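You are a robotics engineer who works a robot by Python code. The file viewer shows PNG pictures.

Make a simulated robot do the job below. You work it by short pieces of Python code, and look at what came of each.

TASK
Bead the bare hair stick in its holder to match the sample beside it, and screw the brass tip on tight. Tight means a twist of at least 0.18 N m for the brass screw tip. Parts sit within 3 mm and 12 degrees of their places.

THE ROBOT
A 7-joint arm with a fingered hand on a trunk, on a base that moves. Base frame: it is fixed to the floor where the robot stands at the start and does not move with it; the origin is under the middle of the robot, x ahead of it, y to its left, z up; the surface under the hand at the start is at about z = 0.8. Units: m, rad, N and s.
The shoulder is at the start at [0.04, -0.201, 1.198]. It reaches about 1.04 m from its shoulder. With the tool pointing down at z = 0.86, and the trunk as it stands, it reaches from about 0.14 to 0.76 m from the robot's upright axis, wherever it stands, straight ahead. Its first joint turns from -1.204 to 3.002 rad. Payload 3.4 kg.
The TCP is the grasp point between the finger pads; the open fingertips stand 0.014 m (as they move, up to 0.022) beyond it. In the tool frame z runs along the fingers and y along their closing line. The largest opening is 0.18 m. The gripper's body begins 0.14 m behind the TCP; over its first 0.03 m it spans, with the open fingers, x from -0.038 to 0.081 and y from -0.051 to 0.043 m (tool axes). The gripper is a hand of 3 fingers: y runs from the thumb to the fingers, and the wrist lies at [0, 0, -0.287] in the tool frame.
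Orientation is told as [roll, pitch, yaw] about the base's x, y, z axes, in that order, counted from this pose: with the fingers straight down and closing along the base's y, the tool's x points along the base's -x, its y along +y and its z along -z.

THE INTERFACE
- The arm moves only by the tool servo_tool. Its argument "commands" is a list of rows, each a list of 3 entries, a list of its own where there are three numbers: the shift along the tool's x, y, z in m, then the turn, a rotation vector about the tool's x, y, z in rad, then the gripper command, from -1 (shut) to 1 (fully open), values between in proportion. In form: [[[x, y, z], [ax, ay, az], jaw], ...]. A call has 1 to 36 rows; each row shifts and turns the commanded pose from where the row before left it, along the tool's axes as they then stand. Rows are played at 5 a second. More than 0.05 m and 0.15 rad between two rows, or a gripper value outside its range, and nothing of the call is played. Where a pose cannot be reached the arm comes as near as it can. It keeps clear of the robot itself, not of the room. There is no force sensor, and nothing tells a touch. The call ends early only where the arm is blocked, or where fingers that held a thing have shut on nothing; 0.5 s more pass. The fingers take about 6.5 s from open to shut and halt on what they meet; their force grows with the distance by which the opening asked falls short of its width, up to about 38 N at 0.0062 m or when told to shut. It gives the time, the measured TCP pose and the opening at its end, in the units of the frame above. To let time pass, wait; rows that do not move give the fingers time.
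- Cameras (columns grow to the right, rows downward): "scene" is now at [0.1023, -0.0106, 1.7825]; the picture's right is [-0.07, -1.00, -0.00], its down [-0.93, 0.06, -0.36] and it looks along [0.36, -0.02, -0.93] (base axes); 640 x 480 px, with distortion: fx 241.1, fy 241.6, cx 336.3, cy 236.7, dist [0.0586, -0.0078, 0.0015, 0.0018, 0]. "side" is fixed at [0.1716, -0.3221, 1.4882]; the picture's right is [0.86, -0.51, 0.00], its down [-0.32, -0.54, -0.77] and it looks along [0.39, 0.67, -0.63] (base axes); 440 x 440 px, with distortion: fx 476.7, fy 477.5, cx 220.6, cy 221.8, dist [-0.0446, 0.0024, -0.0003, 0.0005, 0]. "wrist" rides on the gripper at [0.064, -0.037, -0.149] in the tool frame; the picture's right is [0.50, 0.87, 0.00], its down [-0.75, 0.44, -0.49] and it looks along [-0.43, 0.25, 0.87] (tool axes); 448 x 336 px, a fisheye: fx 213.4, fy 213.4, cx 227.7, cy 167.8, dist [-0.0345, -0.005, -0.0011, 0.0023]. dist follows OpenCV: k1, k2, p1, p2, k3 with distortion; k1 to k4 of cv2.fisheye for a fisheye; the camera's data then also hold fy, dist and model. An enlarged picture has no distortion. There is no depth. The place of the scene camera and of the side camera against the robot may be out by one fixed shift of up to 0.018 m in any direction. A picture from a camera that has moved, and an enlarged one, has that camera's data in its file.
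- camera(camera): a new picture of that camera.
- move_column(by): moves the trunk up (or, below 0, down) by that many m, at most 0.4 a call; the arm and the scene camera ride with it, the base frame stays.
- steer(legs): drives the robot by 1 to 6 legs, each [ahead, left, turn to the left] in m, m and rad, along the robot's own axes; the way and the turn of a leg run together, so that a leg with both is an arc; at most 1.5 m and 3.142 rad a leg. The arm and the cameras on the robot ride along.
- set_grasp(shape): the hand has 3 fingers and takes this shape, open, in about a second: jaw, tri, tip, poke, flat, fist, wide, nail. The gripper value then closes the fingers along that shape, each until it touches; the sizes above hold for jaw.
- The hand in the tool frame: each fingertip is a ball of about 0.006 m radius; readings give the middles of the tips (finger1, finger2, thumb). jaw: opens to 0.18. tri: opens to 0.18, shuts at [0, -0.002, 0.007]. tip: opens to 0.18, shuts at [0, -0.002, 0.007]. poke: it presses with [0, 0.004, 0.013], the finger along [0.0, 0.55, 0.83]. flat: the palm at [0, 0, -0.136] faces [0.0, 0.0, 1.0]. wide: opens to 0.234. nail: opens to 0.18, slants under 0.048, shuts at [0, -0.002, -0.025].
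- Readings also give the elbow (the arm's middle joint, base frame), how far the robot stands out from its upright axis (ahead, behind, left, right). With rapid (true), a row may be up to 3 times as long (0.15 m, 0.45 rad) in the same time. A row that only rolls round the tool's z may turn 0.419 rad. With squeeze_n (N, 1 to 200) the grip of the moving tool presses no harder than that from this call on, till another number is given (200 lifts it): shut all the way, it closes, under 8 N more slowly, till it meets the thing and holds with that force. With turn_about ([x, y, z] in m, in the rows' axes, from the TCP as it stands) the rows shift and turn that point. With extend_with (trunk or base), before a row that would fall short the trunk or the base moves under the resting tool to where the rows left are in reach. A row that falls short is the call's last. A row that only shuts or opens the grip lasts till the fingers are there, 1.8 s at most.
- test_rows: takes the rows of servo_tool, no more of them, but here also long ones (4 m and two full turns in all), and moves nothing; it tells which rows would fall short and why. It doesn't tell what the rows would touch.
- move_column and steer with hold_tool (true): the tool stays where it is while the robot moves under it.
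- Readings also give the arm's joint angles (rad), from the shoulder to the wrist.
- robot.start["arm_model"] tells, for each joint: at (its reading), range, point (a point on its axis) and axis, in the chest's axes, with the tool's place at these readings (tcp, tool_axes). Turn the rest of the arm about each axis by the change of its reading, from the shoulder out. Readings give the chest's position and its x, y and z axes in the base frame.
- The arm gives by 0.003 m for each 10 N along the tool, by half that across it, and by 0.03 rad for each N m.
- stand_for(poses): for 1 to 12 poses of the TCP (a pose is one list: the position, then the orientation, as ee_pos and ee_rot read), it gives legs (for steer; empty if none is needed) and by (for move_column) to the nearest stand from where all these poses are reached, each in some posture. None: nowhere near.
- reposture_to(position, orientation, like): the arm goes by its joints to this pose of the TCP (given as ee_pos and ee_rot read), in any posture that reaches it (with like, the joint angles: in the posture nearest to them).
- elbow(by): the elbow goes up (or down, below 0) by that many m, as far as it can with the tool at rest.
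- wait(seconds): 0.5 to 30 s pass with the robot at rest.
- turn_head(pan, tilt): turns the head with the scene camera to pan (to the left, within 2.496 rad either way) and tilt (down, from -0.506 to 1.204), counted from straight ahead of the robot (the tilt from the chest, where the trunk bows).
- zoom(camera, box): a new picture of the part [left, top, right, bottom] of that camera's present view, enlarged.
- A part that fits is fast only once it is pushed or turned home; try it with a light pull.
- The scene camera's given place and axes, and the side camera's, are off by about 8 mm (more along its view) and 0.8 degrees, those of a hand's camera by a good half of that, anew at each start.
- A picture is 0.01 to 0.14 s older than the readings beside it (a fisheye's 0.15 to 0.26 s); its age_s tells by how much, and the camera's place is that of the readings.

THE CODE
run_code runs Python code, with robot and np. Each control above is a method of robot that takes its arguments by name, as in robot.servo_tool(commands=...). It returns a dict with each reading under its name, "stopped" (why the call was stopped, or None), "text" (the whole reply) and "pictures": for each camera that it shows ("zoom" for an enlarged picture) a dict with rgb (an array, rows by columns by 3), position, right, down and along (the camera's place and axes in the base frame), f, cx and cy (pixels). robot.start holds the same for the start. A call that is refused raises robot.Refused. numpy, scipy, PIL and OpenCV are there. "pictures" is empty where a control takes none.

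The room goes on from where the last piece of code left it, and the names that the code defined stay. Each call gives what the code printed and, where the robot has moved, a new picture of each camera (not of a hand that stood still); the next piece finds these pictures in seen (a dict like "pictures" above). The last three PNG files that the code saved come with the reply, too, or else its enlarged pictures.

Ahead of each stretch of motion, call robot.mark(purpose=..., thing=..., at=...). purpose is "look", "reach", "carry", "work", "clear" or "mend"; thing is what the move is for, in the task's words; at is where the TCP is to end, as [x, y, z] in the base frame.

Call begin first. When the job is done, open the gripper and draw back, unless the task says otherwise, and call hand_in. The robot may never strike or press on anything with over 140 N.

Request:
begin()

```text
The code runs in /workdir/runs/start0.
time: 0.0
ee_pos: [0.4678, -0.0846, 1.1399]
ee_rot: [0.002, 0.003, 0.001]
finger_gap: 0.1798
shape: jaw
fingertips: [[0.0834, 0.0483, 0.0071], [-0.0837, 0.0483, 0.007], [-0.0003, -0.096, 0.0073]]
joint angles: [1.848, 0.586, -1.241, 1.667, -1.337, 1.993, 2.731]
elbow: [0.3674, -0.3903, 1.2763]
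trunk travel left (down, up): [-0.305, 0.237]
robot x, y, heading: [0.0018, -0.0005, -0.006]
stands out: [0.581, 0.255, 0.237, 0.474]
chest position: [0.0239, -0.004, 1.1986]
chest axes: [[0.9975, 0.0003, -0.0712], [0.0, 1.0, 0.0035], [0.0712, -0.0035, 0.9975]]
head pan, tilt: [-0.065, 1.201]
at 0 s; pictures: scene, wrist, side
```

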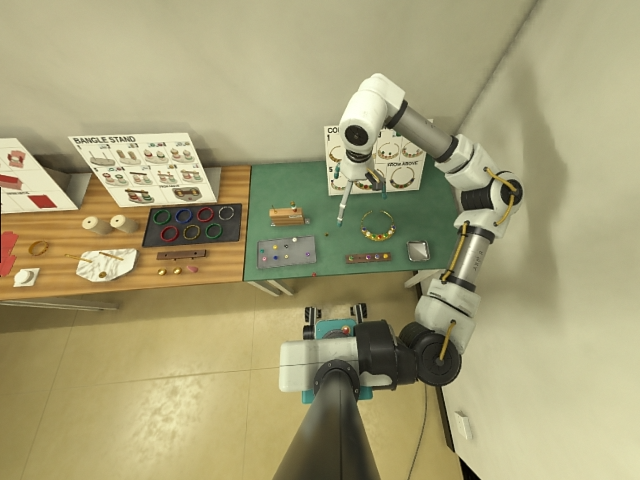

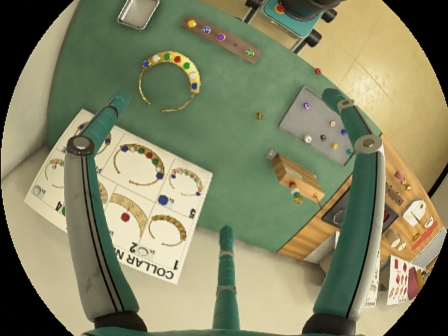

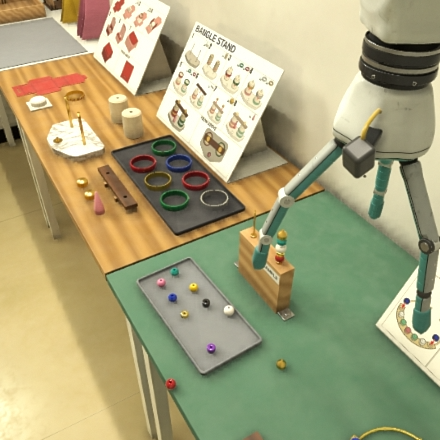

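```python
print(robot.start.keys())
print(robot.start['arm_model'])
for k,v in robot.start['pictures'].items():
    print(k,{a:(b if a!='rgb' else b.shape) for a,b in v.items()})
z1=robot.zoom(camera='side',box=[220,200,320,330])
z2=robot.zoom(camera='side',box=[130,250,300,400])
z3=robot.zoom(camera='scene',box=[250,190,340,285])
print(z1['text'])
```

```text
dict_keys(['stopped', 'text', 'time', 'ee_pos', 'ee_rot', 'finger_gap', 'shape', 'fingertips', 'joint angles', 'elbow', 'trunk travel left (down, up)', 'robot x, y, heading', 'stands out', 'chest position', 'chest axes', 'head pan, tilt', 'pictures', 'arm_model'])
{'at': [1.84918, 0.58591, -1.24006, 1.66696, -1.33727, 1.99264, 2.73144], 'range': [[-1.15192, 2.96706], [-0.40143, 2.56563], [-2.56563, 2.56563], [0.03491, 2.51327], [-2.86234, 2.86234], [-2.00713, 2.00713], [-3.00197, 3.00197]], 'point': [[0.0158, -0.1218, 0.0008], [0.0158, -0.1967, 0.0011], [0.1082, -0.2605, 0.0281], [0.3369, -0.3839, 0.1056], [0.4017, -0.3037, 0.1633], [0.4216, -0.0746, 0.2626], [0.4256, -0.0749, 0.2077]], 'axis': [[-0.0003, -1.0, 0.0035], [0.2781, -0.0035, -0.9605], [0.8002, -0.5523, 0.2337], [-0.4356, -0.2674, 0.8595], [0.3335, 0.839, 0.43], [-0.9142, 0.3992, -0.0698], [0.0735, -0.0061, -0.9973]], 'slides': [False, False, False, False, False, False, False], 'tcp': [0.4427, -0.0764, -0.0238], 'tool_axes': [[-0.9973, 0.0004, -0.0735], [0.0008, 1.0, -0.006], [0.0735, -0.0061, -0.9973]]}
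scene {'position': array([ 0.1023, -0.0106,  1.7825]), 'right': array([-0.065 , -0.9979, -0.0033]), 'down': array([-0.9313,  0.0619, -0.3589]), 'along': array([ 0.3584, -0.0203, -0.9334]), 'f': 241.1, 'cx': 336.3, 'cy': 236.7, 'fy': 241.6, 'dist': array([ 0.0586, -0.0078,  0.0015,  0.0018,  0.    ]), 'model': 'radial', 'age_s': 0.03, 'rgb': (480, 640, 3)}
wrist {'position': array([ 0.4033, -0.1218,  1.2882]), 'right': array([-0.4997,  0.8661,  0.002 ]), 'down': array([0.7543, 0.434 , 0.4927]), 'along': array([ 0.4258,  0.2477, -0.8703]), 'f': 213.4, 'cx': 227.7, 'cy': 167.8, 'fy': 213.4, 'dist': array([-0.0345, -0.005 , -0.0011,  0.0023]), 'model': 'fisheye', 'age_s': 0.182, 'rgb': (336, 448, 3)}
side {'position': array([ 0.1716, -0.3221,  1.4882]), 'right': array([ 0.861 , -0.5086,  0.    ]), 'down': array([-0.3216, -0.5443, -0.7748]), 'along': array([ 0.3941,  0.6671, -0.6322]), 'f': 476.7, 'cx': 220.6, 'cy': 221.8, 'fy': 477.5, 'dist': array([-0.0446,  0.0024, -0.0003,  0.0005,  0.    ]), 'model': 'radial', 'age_s': 0.024, 'rgb': (440, 440, 3)}
3.38 times; it has an f, cx and cy of its own
at 0 s; pictures: 002_zoom.png, 003_zoom.png, 004_zoom.png
```

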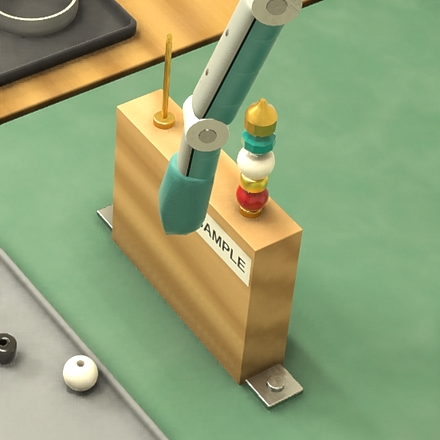

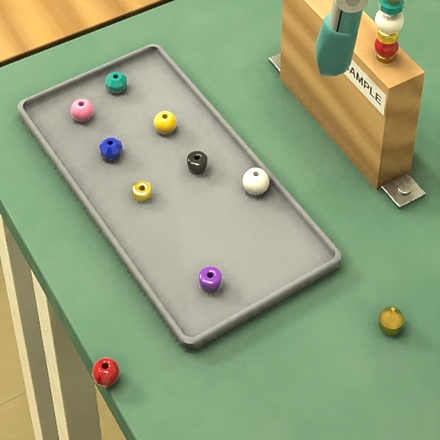

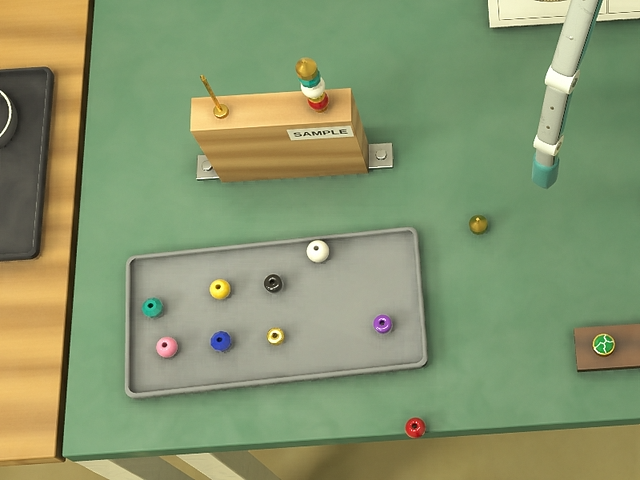

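```python
from PIL import Image
import cv2
def save(p,name,s=1):
    im=Image.fromarray(p['rgb'] if isinstance(p,dict) else p)
    if s!=1: im=im.resize((int(im.width*s),int(im.height*s)),Image.LANCZOS)
    im.save(name)
def zoom(cam,box):
    r=robot.zoom(camera=cam,box=[int(b) for b in box]); return r['pictures']['zoom']
a=zoom('side',[240,205,300,275]); save(a,'a.png',2)
b=zoom('side',[150,260,220,330]); save(b,'b.png',2)
c=zoom('scene',[265,193,309,226]); save(c,'c.png',1.5)
for p in (a,b,c): print({k:v for k,v in p.items() if k!='rgb'},p['rgb'].shape)
```

```text
{'position': array([ 0.1716, -0.3221,  1.4882]), 'right': array([ 0.861 , -0.5086,  0.    ]), 'down': array([-0.3216, -0.5443, -0.7748]), 'along': array([ 0.3941,  0.6671, -0.6322]), 'f': 2996.5, 'cx': -91.1, 'cy': 105.4, 'age_s': 0.024} (440, 440, 3)
{'position': array([ 0.1716, -0.3221,  1.4882]), 'right': array([ 0.861 , -0.5086,  0.    ]), 'down': array([-0.3216, -0.5443, -0.7748]), 'along': array([ 0.3941,  0.6671, -0.6322]), 'f': 2982.5, 'cx': 443.5, 'cy': -238.6, 'age_s': 0.024} (440, 440, 3)
{'position': array([ 0.1023, -0.0106,  1.7825]), 'right': array([-0.065 , -0.9979, -0.0033]), 'down': array([-0.9313,  0.0619, -0.3589]), 'along': array([ 0.3584, -0.0203, -0.9334]), 'f': 3516.7, 'cx': 1037.0, 'cy': 635.7, 'age_s': 0.03} (480, 640, 3)
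at 0 s; pictures: a.png, b.png, c.png
```

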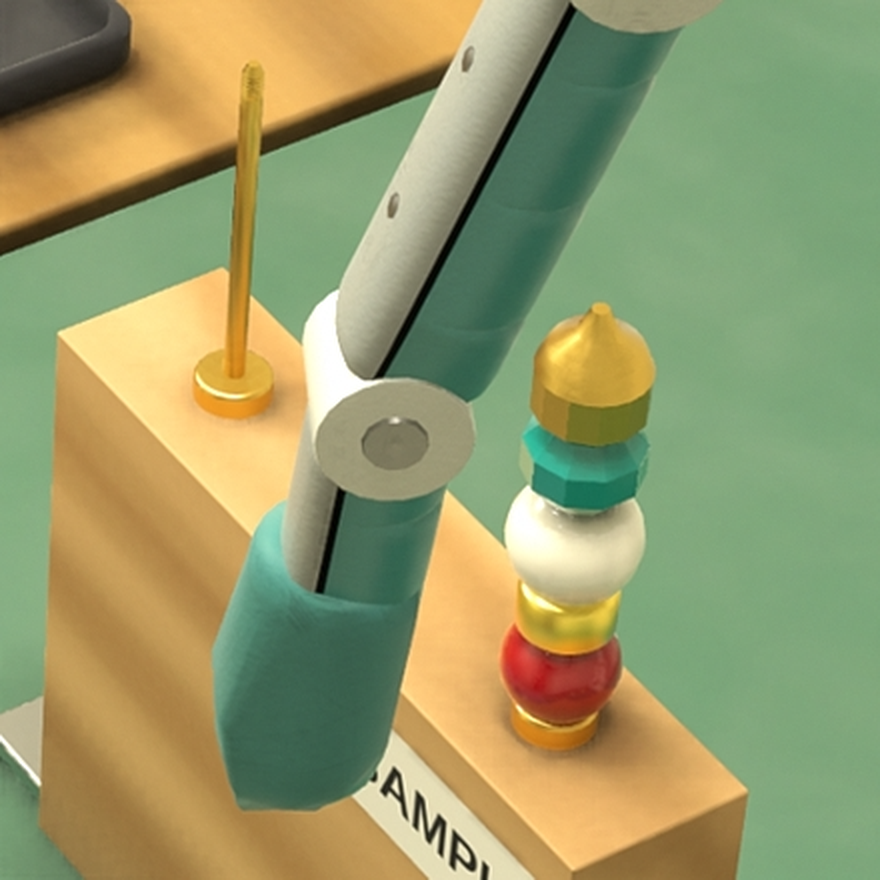

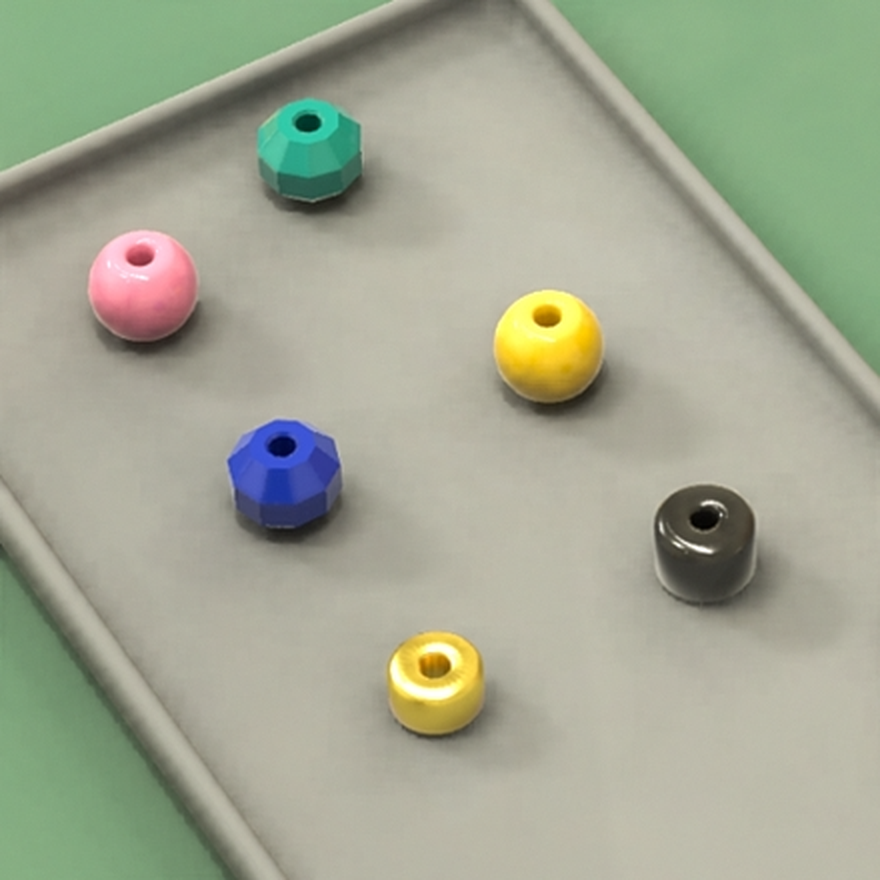

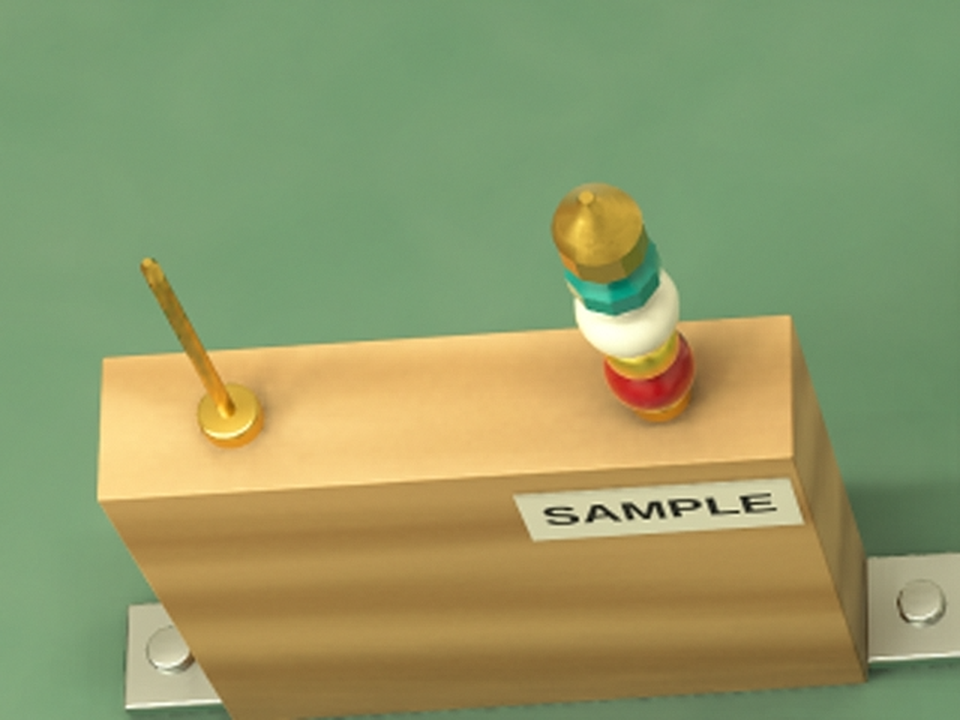

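```python
from scipy.spatial.transform import Rotation as Rot
from scipy.optimize import least_squares
np.set_printoptions(precision=4,suppress=True,linewidth=160)
def camR(p):
    R=np.array([p['right'],p['down'],p['along']],float).T
    U,S,Vt=np.linalg.svd(R); return U@Vt
def proj(p,X):
    X=np.atleast_2d(np.array(X,float)); Xc=(X-p['position'])@camR(p)
    K=np.array([[p['f'],0,p['cx']],[0,p.get('fy',p['f']),p['cy']],[0,0,1.]])
    if p.get('model')=='fisheye':
        uv,_=cv2.fisheye.projectPoints(Xc.reshape(-1,1,3),np.zeros(3),np.zeros(3),K,np.array(p['dist'],float))
    else:
        uv,_=cv2.projectPoints(Xc.reshape(-1,1,3),np.zeros(3),np.zeros(3),K,np.array(p.get('dist',np.zeros(5)),float))
    return uv.reshape(-1,2)
def norm_uv(p,uv):
    K=np.array([[p['f'],0,p['cx']],[0,p.get('fy',p['f']),p['cy']],[0,0,1.]])
    uv=np.array(uv,float).reshape(-1,1,2)
    if p.get('model')=='fisheye': n=cv2.fisheye.undistortPoints(uv,K,np.array(p['dist'],float))
    else: n=cv2.undistortPoints(uv,K,np.array(p.get('dist',np.zeros(5)),float))
    return n.reshape(-1,2)
def ray(p,uv):
    n=norm_uv(p,uv)[0]; d=camR(p)@np.array([n[0],n[1],1]); return np.array(p['position'],float),d/np.linalg.norm(d)
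def onz(p,uv,z):
    o,d=ray(p,uv); return o+d*(z-o[2])/d[2]
def tri(rays):
    A=np.zeros((3,3));b=np.zeros(3)
    for o,d in rays:
        M=np.eye(3)-np.outer(d,d);A+=M;b+=M@o
    X=np.linalg.solve(A,b)
    return X,[float(np.linalg.norm(np.cross(X-o,d))) for o,d in rays]
P0=robot.start['pictures']
Z1,Z2,Z3=[z['pictures']['zoom'] for z in (z1,z2,z3)]
rough={}
for n,(s,sc,w) in dict(red=((106,372),(415,428),(318,71)),gold=((142,191),(275.5,336),(333,124)),white=((256,181),(318,251),(308,139)),teal=((117,82),(153,307),(351,152)),tip=((391,321),(479,224),(260,116)),purple=((210,279),(383,324),(307,105))).items():
    X,e=tri([ray(Z2,s),ray(Z3,sc)]); rough[n]=X
    print(n,X,e,proj(P0['wrist'],X),w)
X,e=tri([ray(a,(252/2,66/2)),ray(c,(149/1.5,263/1.5))]);print('top',X,e); rough['top']=X
X,e=tri([ray(a,(234/2,375/2)),ray(c,(228/1.5,411/1.5))]);print('base',X,e); rough['base']=X
X,e=tri([ray(a,(601/2,308/2)),ray(c,(586/1.5,198/1.5))]);print('stop',X,e); rough['stop']=X
w1=zoom('wrist',[260,140,340,215]);save(w1,'a.png',2)
w2=zoom('wrist',[280,90,370,165]);save(w2,'b.png',2)
w3=zoom('wrist',[245,55,335,130]);save(w3,'c.png',2)
```

```text
red [0.3123 0.0679 0.8333] [0.00064333744009006, 0.0006433374400900769] [[321.4713  73.352 ]] (318, 71)
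gold [0.3932 0.1771 0.8369] [0.00021550232958328277, 0.000215502329583385] [[335.5715 126.7166]] (333, 124)
white [0.4624 0.142  0.8413] [0.0003229289619793145, 0.00032292896197921444] [[310.4426 142.2908]] (308, 139)
teal [0.423  0.2754 0.8409] [0.0003372264213323111, 0.0003372264213322233] [[352.2003 155.4453]] (351, 152)
tip [0.4793 0.009  0.8354] [0.00011020142996887537, 0.00011020142996895933] [[261.3073 118.5994]] (260, 116)
purple [0.397  0.0904 0.8388] [0.0002331966379409892, 0.00023319663794101292] [[310.0569 108.4771]] (307, 105)
top [0.5496 0.2027 0.9877] [0.0005968526277629985, 0.0005968526277628562]
base [0.5495 0.2024 0.9325] [0.0005459311059555611, 0.0005459311059557743]
stop [0.5507 0.1263 0.9995] [0.000781301033345832, 0.0007813010333461809]
at 0 s; pictures: a.png, b.png, c.png
```

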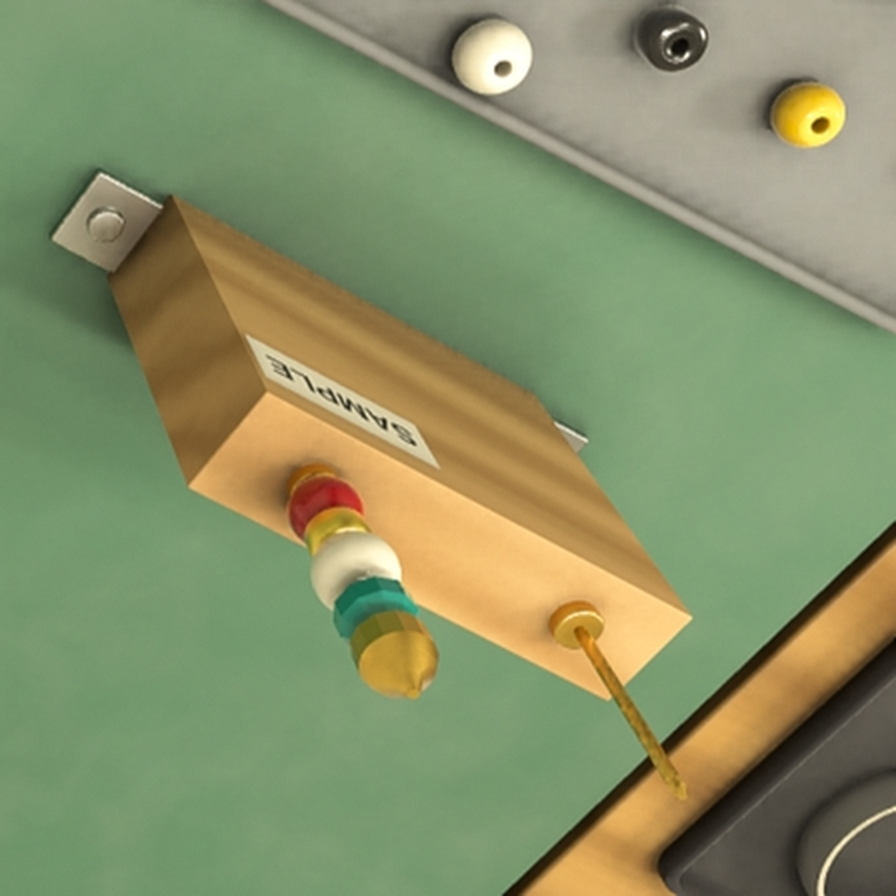

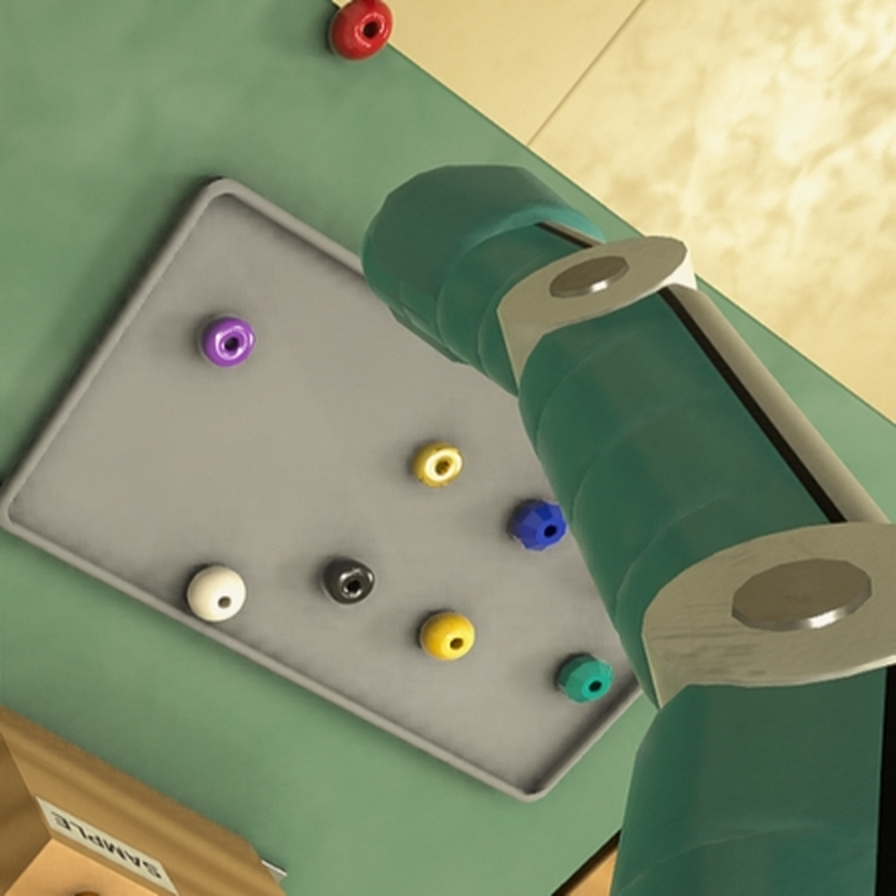

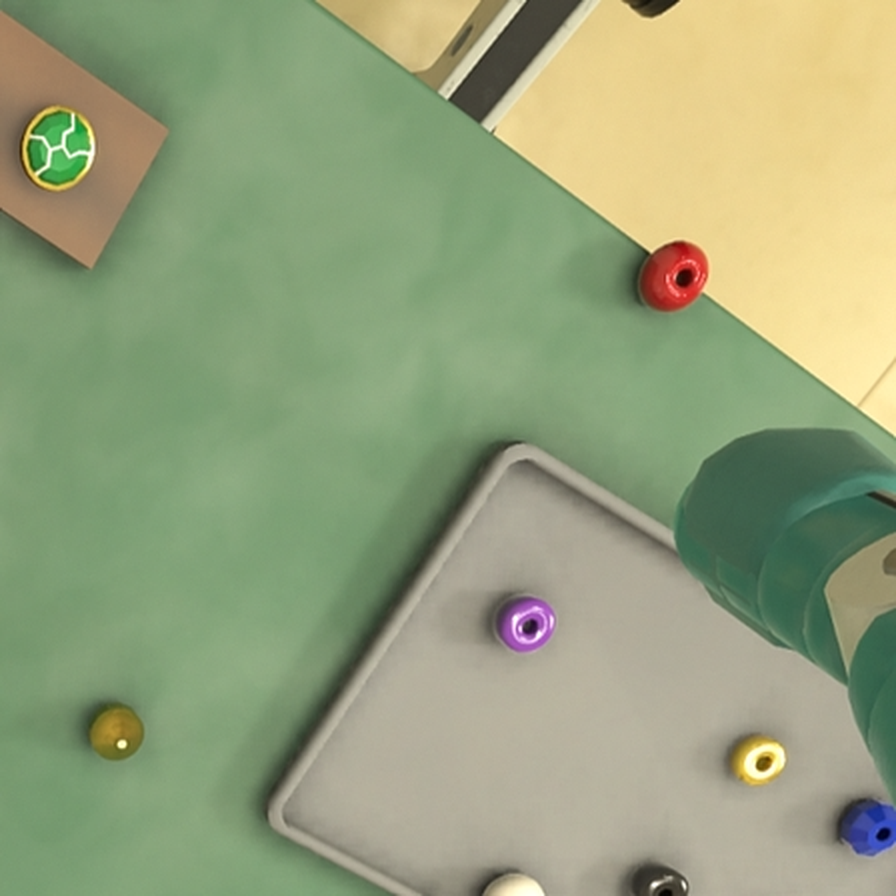

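```python
def zat(cam,X,P,half=None):
    p=P[cam]; uv=proj(p,X)[0]
    H,W=p['rgb'].shape[:2]
    if half is None: half=W/12
    hy=half*H/W
    x0=int(round(np.clip(uv[0]-half,0,W-2*half))); y0=int(round(np.clip(uv[1]-hy,0,H-2*hy)))
    return zoom(cam,[x0,y0,x0+int(round(2*half)),y0+int(round(2*hy))])
def crop(p,X,r,s):
    uv=proj(p,X)[0]
    M=np.array([[s,0,-(uv[0]-r)*s],[0,s,-(uv[1]-r)*s]])
    im=cv2.warpAffine(p['rgb'],M,(int(2*r*s),int(2*r*s)),flags=cv2.INTER_CUBIC)
    q=dict(p); q['rgb']=im; q['f']=p['f']*s; q['cx']=(p['cx']-(uv[0]-r))*s; q['cy']=(p['cy']-(uv[1]-r))*s
    return q
def tile(ims,n):
    ims=[i['rgb'] if isinstance(i,dict) else i for i in ims]
    while len(ims)%n: ims.append(np.zeros_like(ims[0]))
    return np.vstack([np.hstack(ims[i:i+n]) for i in range(0,len(ims),n)])
ZZ={}
for cam,half in (('side',20),('scene',16),('wrist',20)):
    for n in ('red','white','teal','tip'):
        ZZ[cam,n]=zat(cam,rough[n],P0,half)
    save(tile([ZZ[cam,n] for n in ('red','white','teal','tip')],2),cam+'.png')
```

```text
at 0 s; pictures: side.png, scene.png, wrist.png
```

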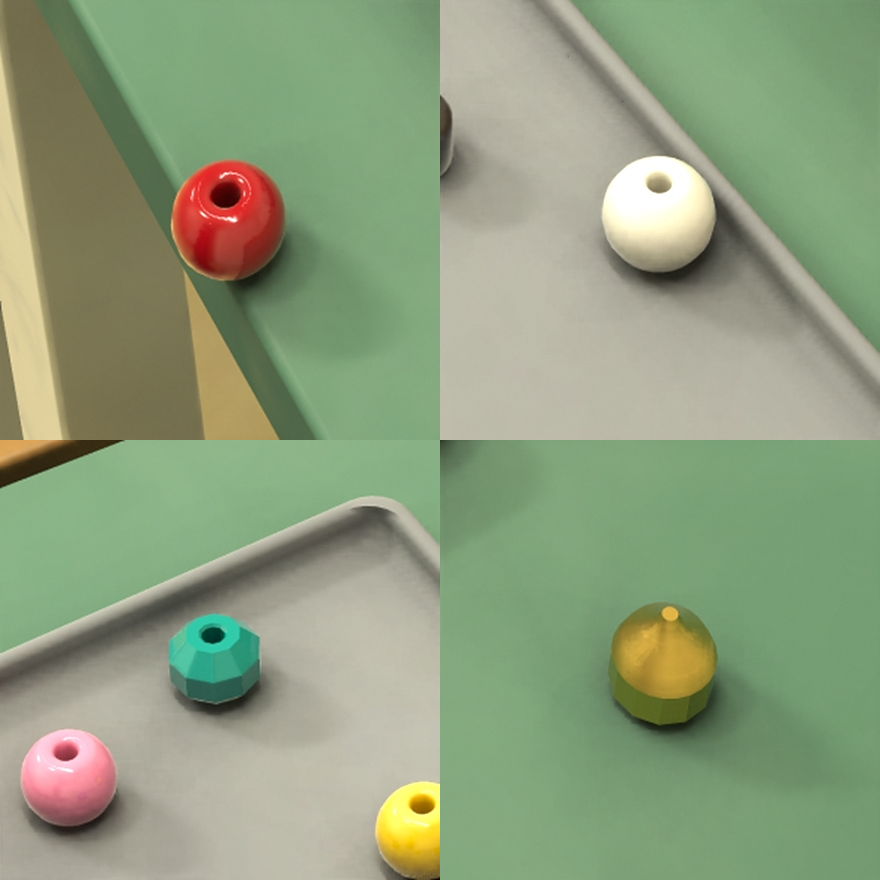

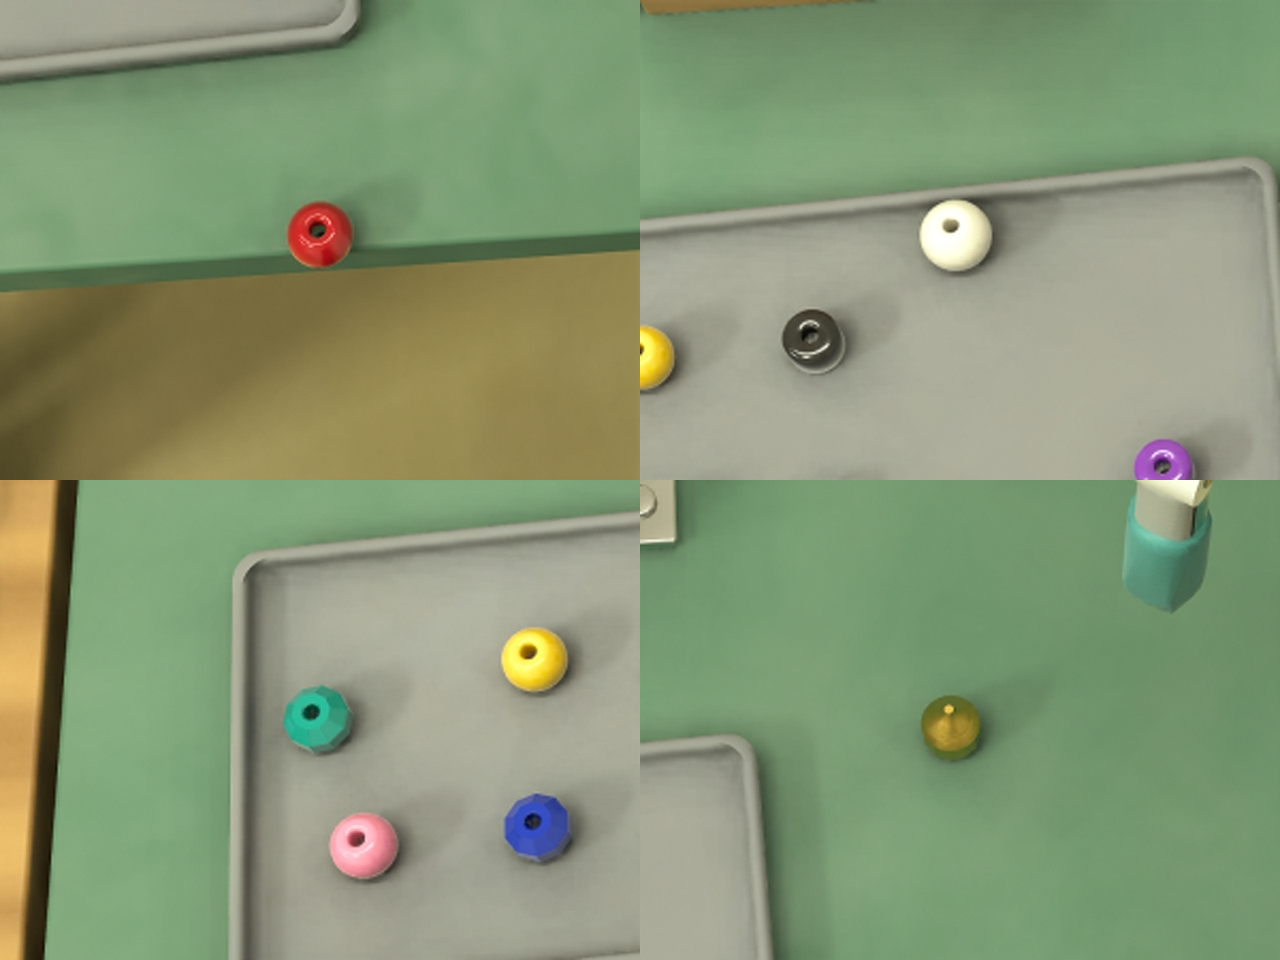

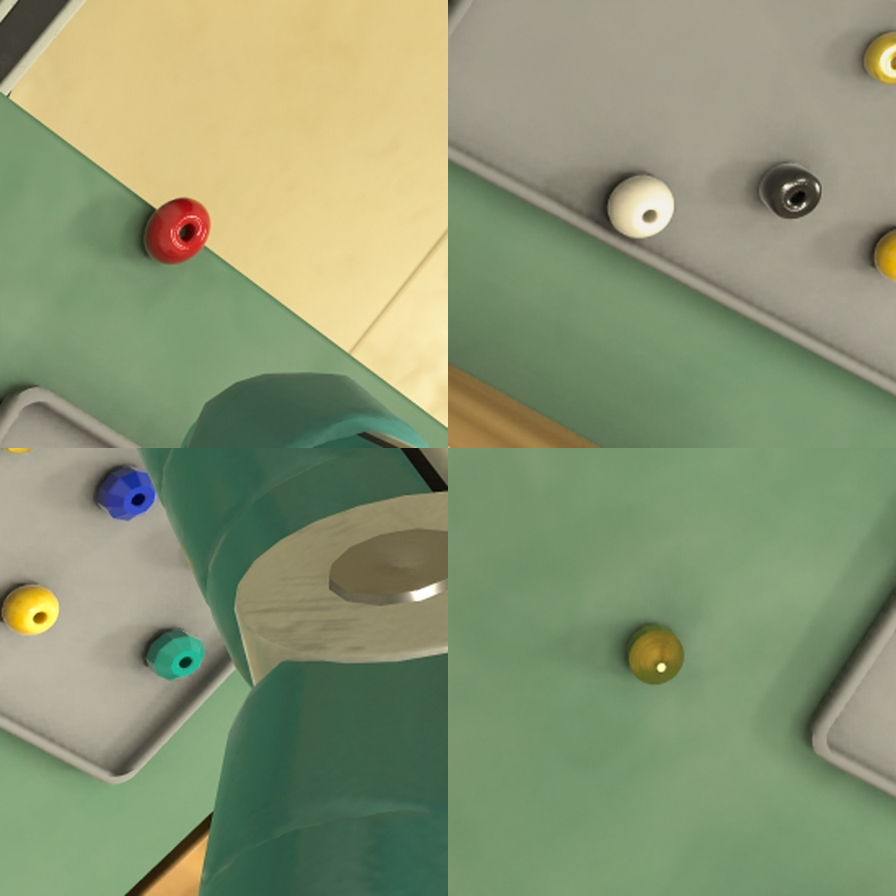

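```python
R0=np.diag([-1.,1,-1])
def Rof(rpy): return Rot.from_euler('xyz',rpy).as_matrix()@R0
def pose(r): return np.array(r['ee_pos'],float),Rof(r['ee_rot'])
st=robot.start
p,R=pose(st)
tips=np.array(st['fingertips'])@R.T+p
print(tips)
def mark(p,Xs,col=(255,0,0),rad=None):
    im=np.ascontiguousarray(p['rgb'].copy())
    for X in np.atleast_2d(Xs):
        uv=proj(p,X)[0]
        if abs(uv).max()>1e4: continue
        c=(int(round(uv[0]*16)),int(round(uv[1]*16)))
        cv2.circle(im,c,24,col,-1,cv2.LINE_AA,4)
        if rad:
            d=(X-p['position'])@p['along']; cv2.circle(im,c,int(16*rad*p['f']/d),col,1,cv2.LINE_AA,4)
    q=dict(p);q['rgb']=im;return q
FT={}
for cam,half in (('side',30),('scene',16),('wrist',30)):
    ims=[]
    for i in range(3):
        FT[cam,i]=zat(cam,tips[i]+[0,0,0.015],P0,half); ims.append(mark(FT[cam,i],tips[i],rad=0.006))
    save(tile(ims,2),cam+'.png')
```

```text
[[ 0.3843 -0.0364  1.1331]
 [ 0.5514 -0.0362  1.1327]
 [ 0.4682 -0.1806  1.1324]]
at 0 s; pictures: side.png, scene.png, wrist.png
```

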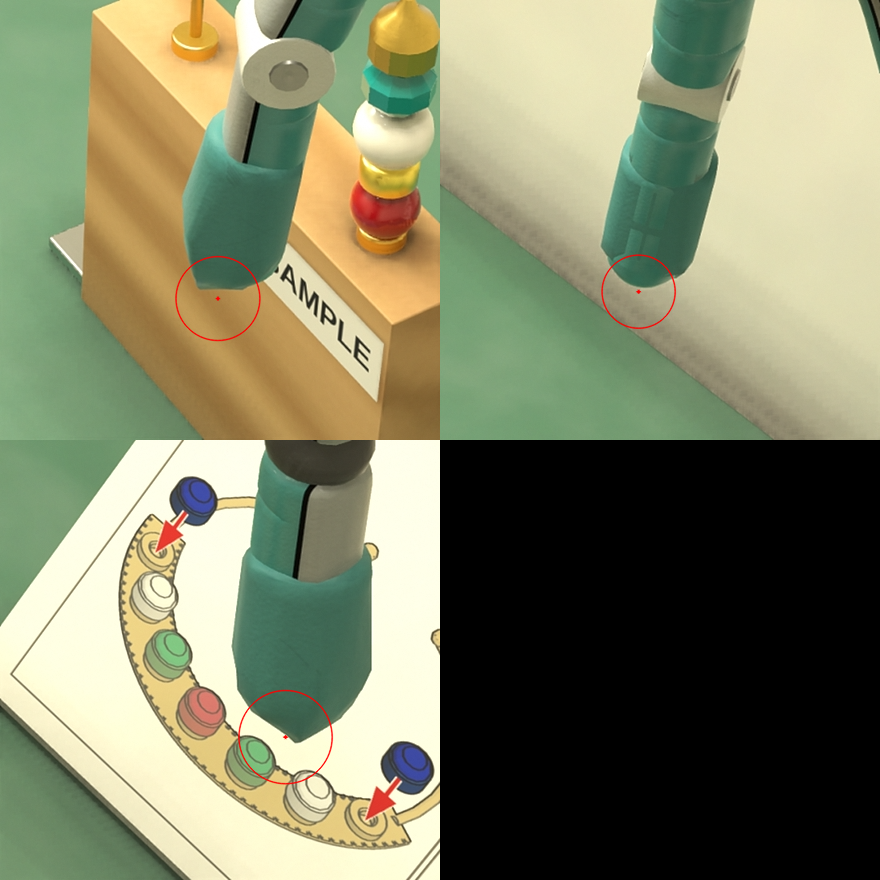

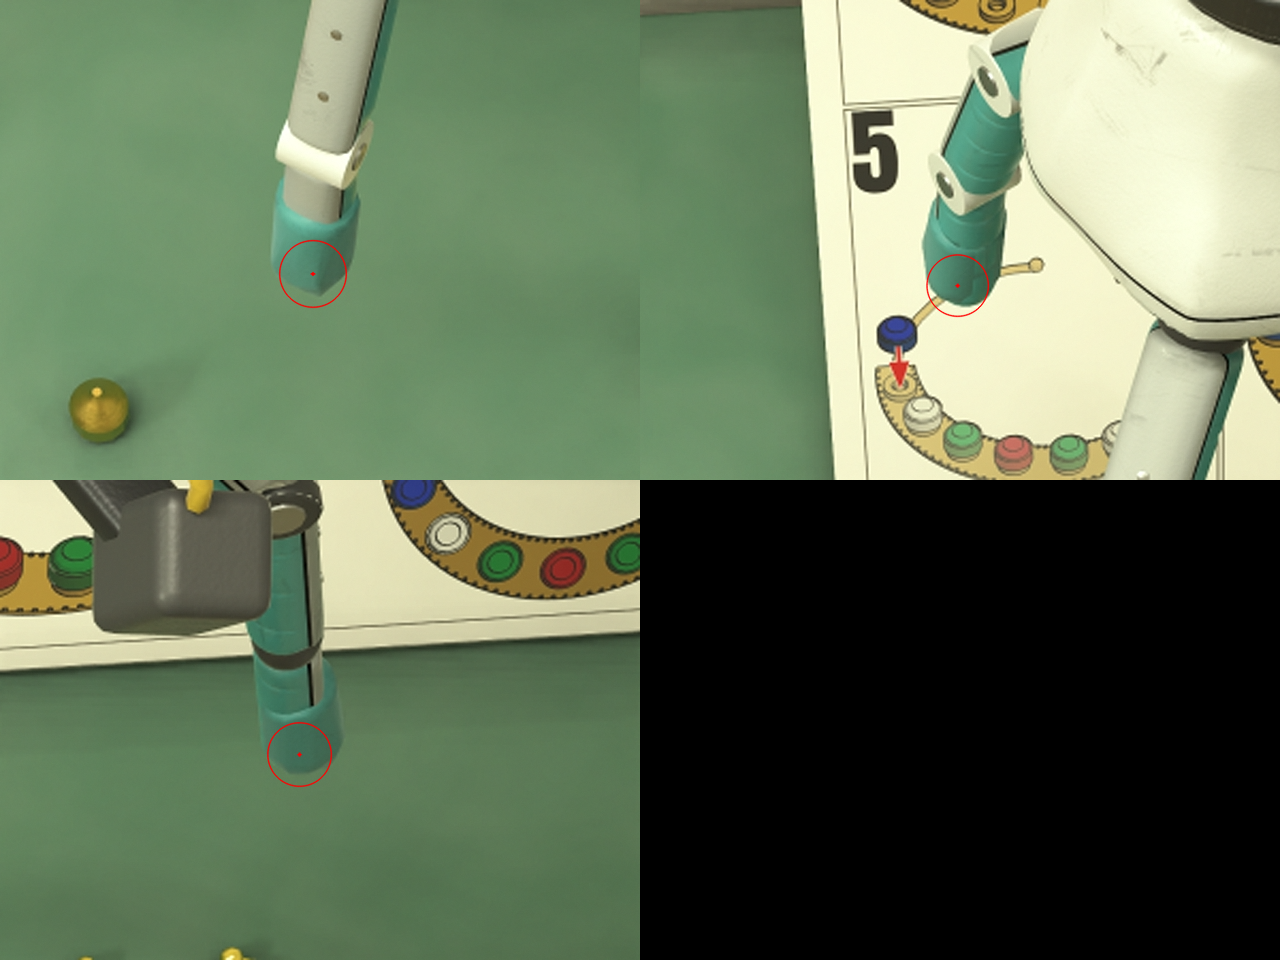

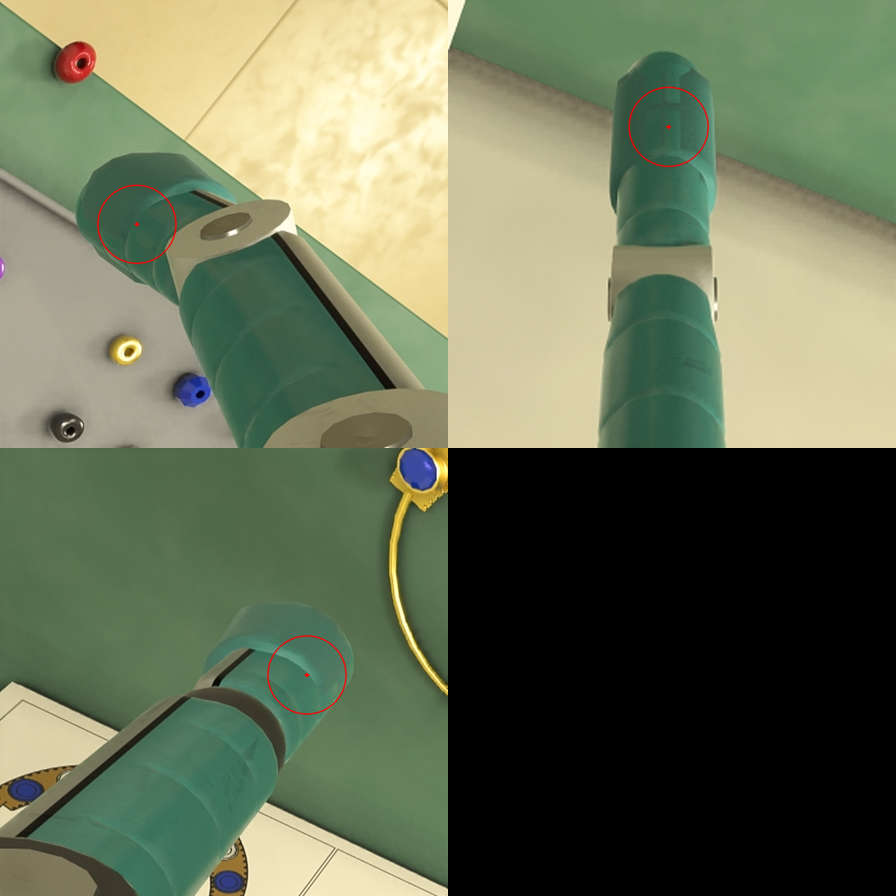

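```python
from scipy.ndimage import map_coordinates, gaussian_filter
def virt(p,X,size_m,N=300):
    # virtual pinhole view looking straight at X, world-up upward
    o=np.array(p['position'],float); d=np.array(X)-o; D=np.linalg.norm(d); d/=D
    r=np.cross(d,[0,0,1.]); r/=np.linalg.norm(r); dn=np.cross(d,r)
    f=N*D/size_m
    q=dict(position=o,right=r,down=dn,along=d,f=f,cx=(N-1)/2,cy=(N-1)/2)
    Kq=np.array([[f,0,q['cx']],[0,f,q['cy']],[0,0,1]]); Kp=np.array([[p['f'],0,p['cx']],[0,p['f'],p['cy']],[0,0,1]])
    H=Kp@camR(p).T@camR(q)@np.linalg.inv(Kq)
    q['rgb']=cv2.warpPerspective(p['rgb'],H,(N,N),flags=cv2.INTER_CUBIC|cv2.WARP_INVERSE_MAP)
    q['src']=p
    return q
def fitcircle(im,c0,r0,win,angs=None,iters=3,sig=1.2):
    g=gaussian_filter(im.astype(float),(sig,sig,0))
    if angs is None: angs=np.arange(0,360,4)
    an=np.radians(angs); c=np.array(c0,float); r=r0
    for it in range(iters):
        rs=np.arange(r-win,r+win,0.25)
        xs=c[0]+np.outer(np.cos(an),rs); ys=c[1]+np.outer(np.sin(an),rs)
        v=np.stack([map_coordinates(g[...,k],[ys,xs],order=1,mode='nearest') for k in range(3)],-1)
        s=v.sum(-1,keepdims=True)+30
        feat=np.concatenate([v/s*500,s/3*0.6],-1)
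        gr=np.linalg.norm(np.gradient(feat,axis=1),axis=-1)
        k=gr.argmax(1); pts=np.c_[xs[np.arange(len(an)),k],ys[np.arange(len(an)),k]]
        s=least_squares(lambda x:np.linalg.norm(pts-x[:2],axis=1)-x[2],[c[0],c[1],r],loss='cauchy',f_scale=1.0)
        c=s.x[:2]; r=s.x[2]; win=max(win/2,4)
    return c,r,pts,np.median(abs(s.fun))
def drawc(im,c,r,pts=None):
    im=np.ascontiguousarray(im.copy())
    cv2.circle(im,(int(c[0]*16),int(c[1]*16)),int(r*16),(0,0,255),1,cv2.LINE_AA,4)
    if pts is not None:
        for x,y in pts: cv2.circle(im,(int(x*16),int(y*16)),12,(255,0,255),-1,cv2.LINE_AA,4)
    return im
for n,(s,sc) in dict(pink=((82,110),(167,347)),yellow=((165,122),(220,289)),blue=((111,149),(220,341)),black=((197,161),(273,284))).items():
    rough[n]=tri([ray(Z2,s),ray(Z3,sc)])[0]
woff=onz(P0['wrist'],(308,139),rough['white'][2])-rough['white']; print(woff)
ims=[];V0={}
for cam,half in (('side',30),('scene',30),('wrist',25)):
    for n in ('red','white','pink','yellow'):
        X=rough[n]+(woff if cam=='wrist' else 0)
        z=zat(cam,X,P0,half); v=virt(z,X,0.036)
        c_,r_,pts,e=fitcircle(v['rgb'],(150,150),70 if n!='white' else 77,30)
        V0[cam,n]=(v,c_,r_)
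        print(cam,n,c_,2*r_*0.036/300*1000,e)
        ims.append(drawc(v['rgb'],c_,r_,pts))
save(tile(ims,4),'a.png')
```

```text
[-0.0032 -0.0109  0.    ]
side red [152.7508 146.1626] 15.580720507550181 0.5884576854495975
side white [150.2301 148.7561] 18.23081815264781 0.49037273200277554
side pink [151.0401 147.6563] 16.381513323720917 0.3841503314666994
side yellow [151.7252 150.1457] 16.392729594274158 0.7593118776486705
scene red [149.2202 151.5102] 15.232332672487646 0.41743275732422447
scene white [146.3848 150.1015] 18.10248613511573 0.47671820883180516
scene pink [146.846  148.8038] 16.332700680740704 0.3855256136136802
scene yellow [145.0375 146.9088] 15.558210812968522 0.7540106313323562
wrist red [156.5304 162.945 ] 14.527512843132492 4.1092844432231
wrist white [155.6336 151.0068] 17.67971601251766 0.43172926219371277
wrist pink [167.5927 141.2064] 18.346415758584392 3.030396582643938
wrist yellow [164.4646 168.7558] 15.12003884871942 0.8654766936152534
at 0 s; pictures: a.png
```

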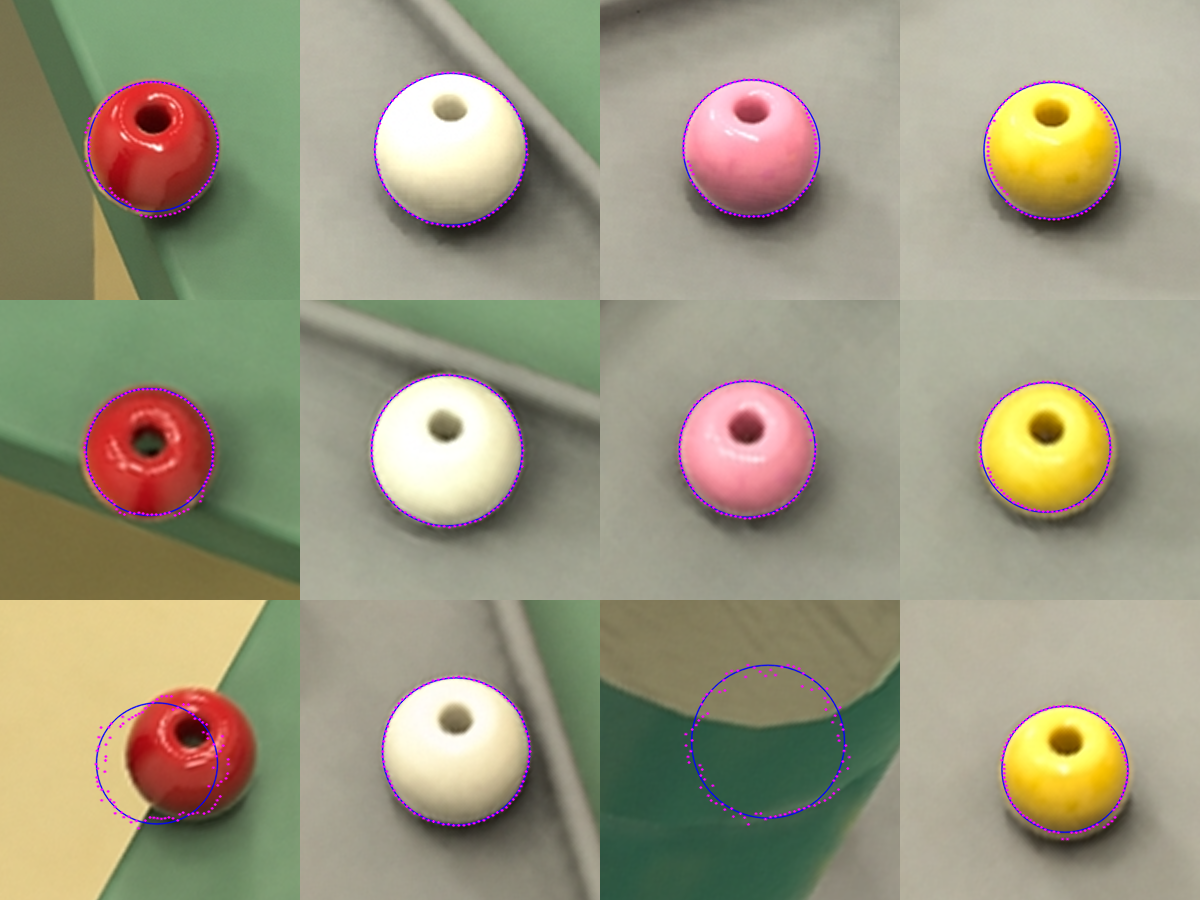

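```python
PT={}
for n in ('red','white','pink','yellow','teal','blue','black','gold','purple'):
    PT['h_'+n]=rough[n]+[0,0,0.0065 if n!='gold' else 0.004]
PT['tiptop']=rough['tip']+[0,0,0.011]
PT['stop']=rough['stop'];PT['top']=rough['top']
for n,(s,sc) in dict(cNL=((58,332),(98,500)),cFL=((223,267),(104,358)),cFR=((747,793),(790,315)),cNR=((573,872),(793,456))).items():
    PT[n],e=tri([ray(a,np.array(s)/2),ray(c,np.array(sc)/1.5)]);print(n,PT[n],e)
for n,(s,sc) in dict(pN=((270,405),(393,166)),pF=((303,388),(391,143))).items():
    PT[n],e=tri([ray(Z1,s),ray(Z3,sc)]);print(n,PT[n],e)
def label(v,txt,grid=True):
    im=np.ascontiguousarray(v['rgb'].copy()); N=im.shape[0]
    if grid:
        for t in range(0,N,20):
            L=10 if t%100==0 else 5
            cv2.line(im,(t,N-1),(t,N-1-L),(255,255,255),1); cv2.line(im,(0,t),(L,t),(255,255,255),1)
    cv2.putText(im,txt,(12,14),cv2.FONT_HERSHEY_SIMPLEX,0.45,(0,0,255),1,cv2.LINE_AA)
    return im
CR={}
names=list(PT)
for cam,half in (('side',30),('scene',30),('wrist',25)):
    ims=[]
    for n in names:
        X=PT[n]+(woff if cam=='wrist' else 0)
        z=zat(cam,X,P0,half); v=virt(z,X,0.020,200); CR[0,cam,n]=v
        ims.append(label(v,n))
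    save(tile(ims,5),cam+'.png')
```

```text
cNL [0.5348 0.226  0.9295] [0.0006567902248966136, 0.0006567902248967177]
cFL [0.5632 0.2258 0.9298] [0.0006043470641555336, 0.0006043470641557458]
cFR [0.5643 0.1018 0.928 ] [0.00028522041768831355, 0.0002852204176883034]
cNR [0.5357 0.1016 0.9281] [0.0003758997679745318, 0.00037589976797439644]
pN [0.5379 0.0792 0.8347] [0.0003514221166106438, 0.00035142211661074325]
pF [0.5603 0.0805 0.833 ] [0.00029351184340517436, 0.000293511843405033]
at 0 s; pictures: side.png, scene.png, wrist.png
```

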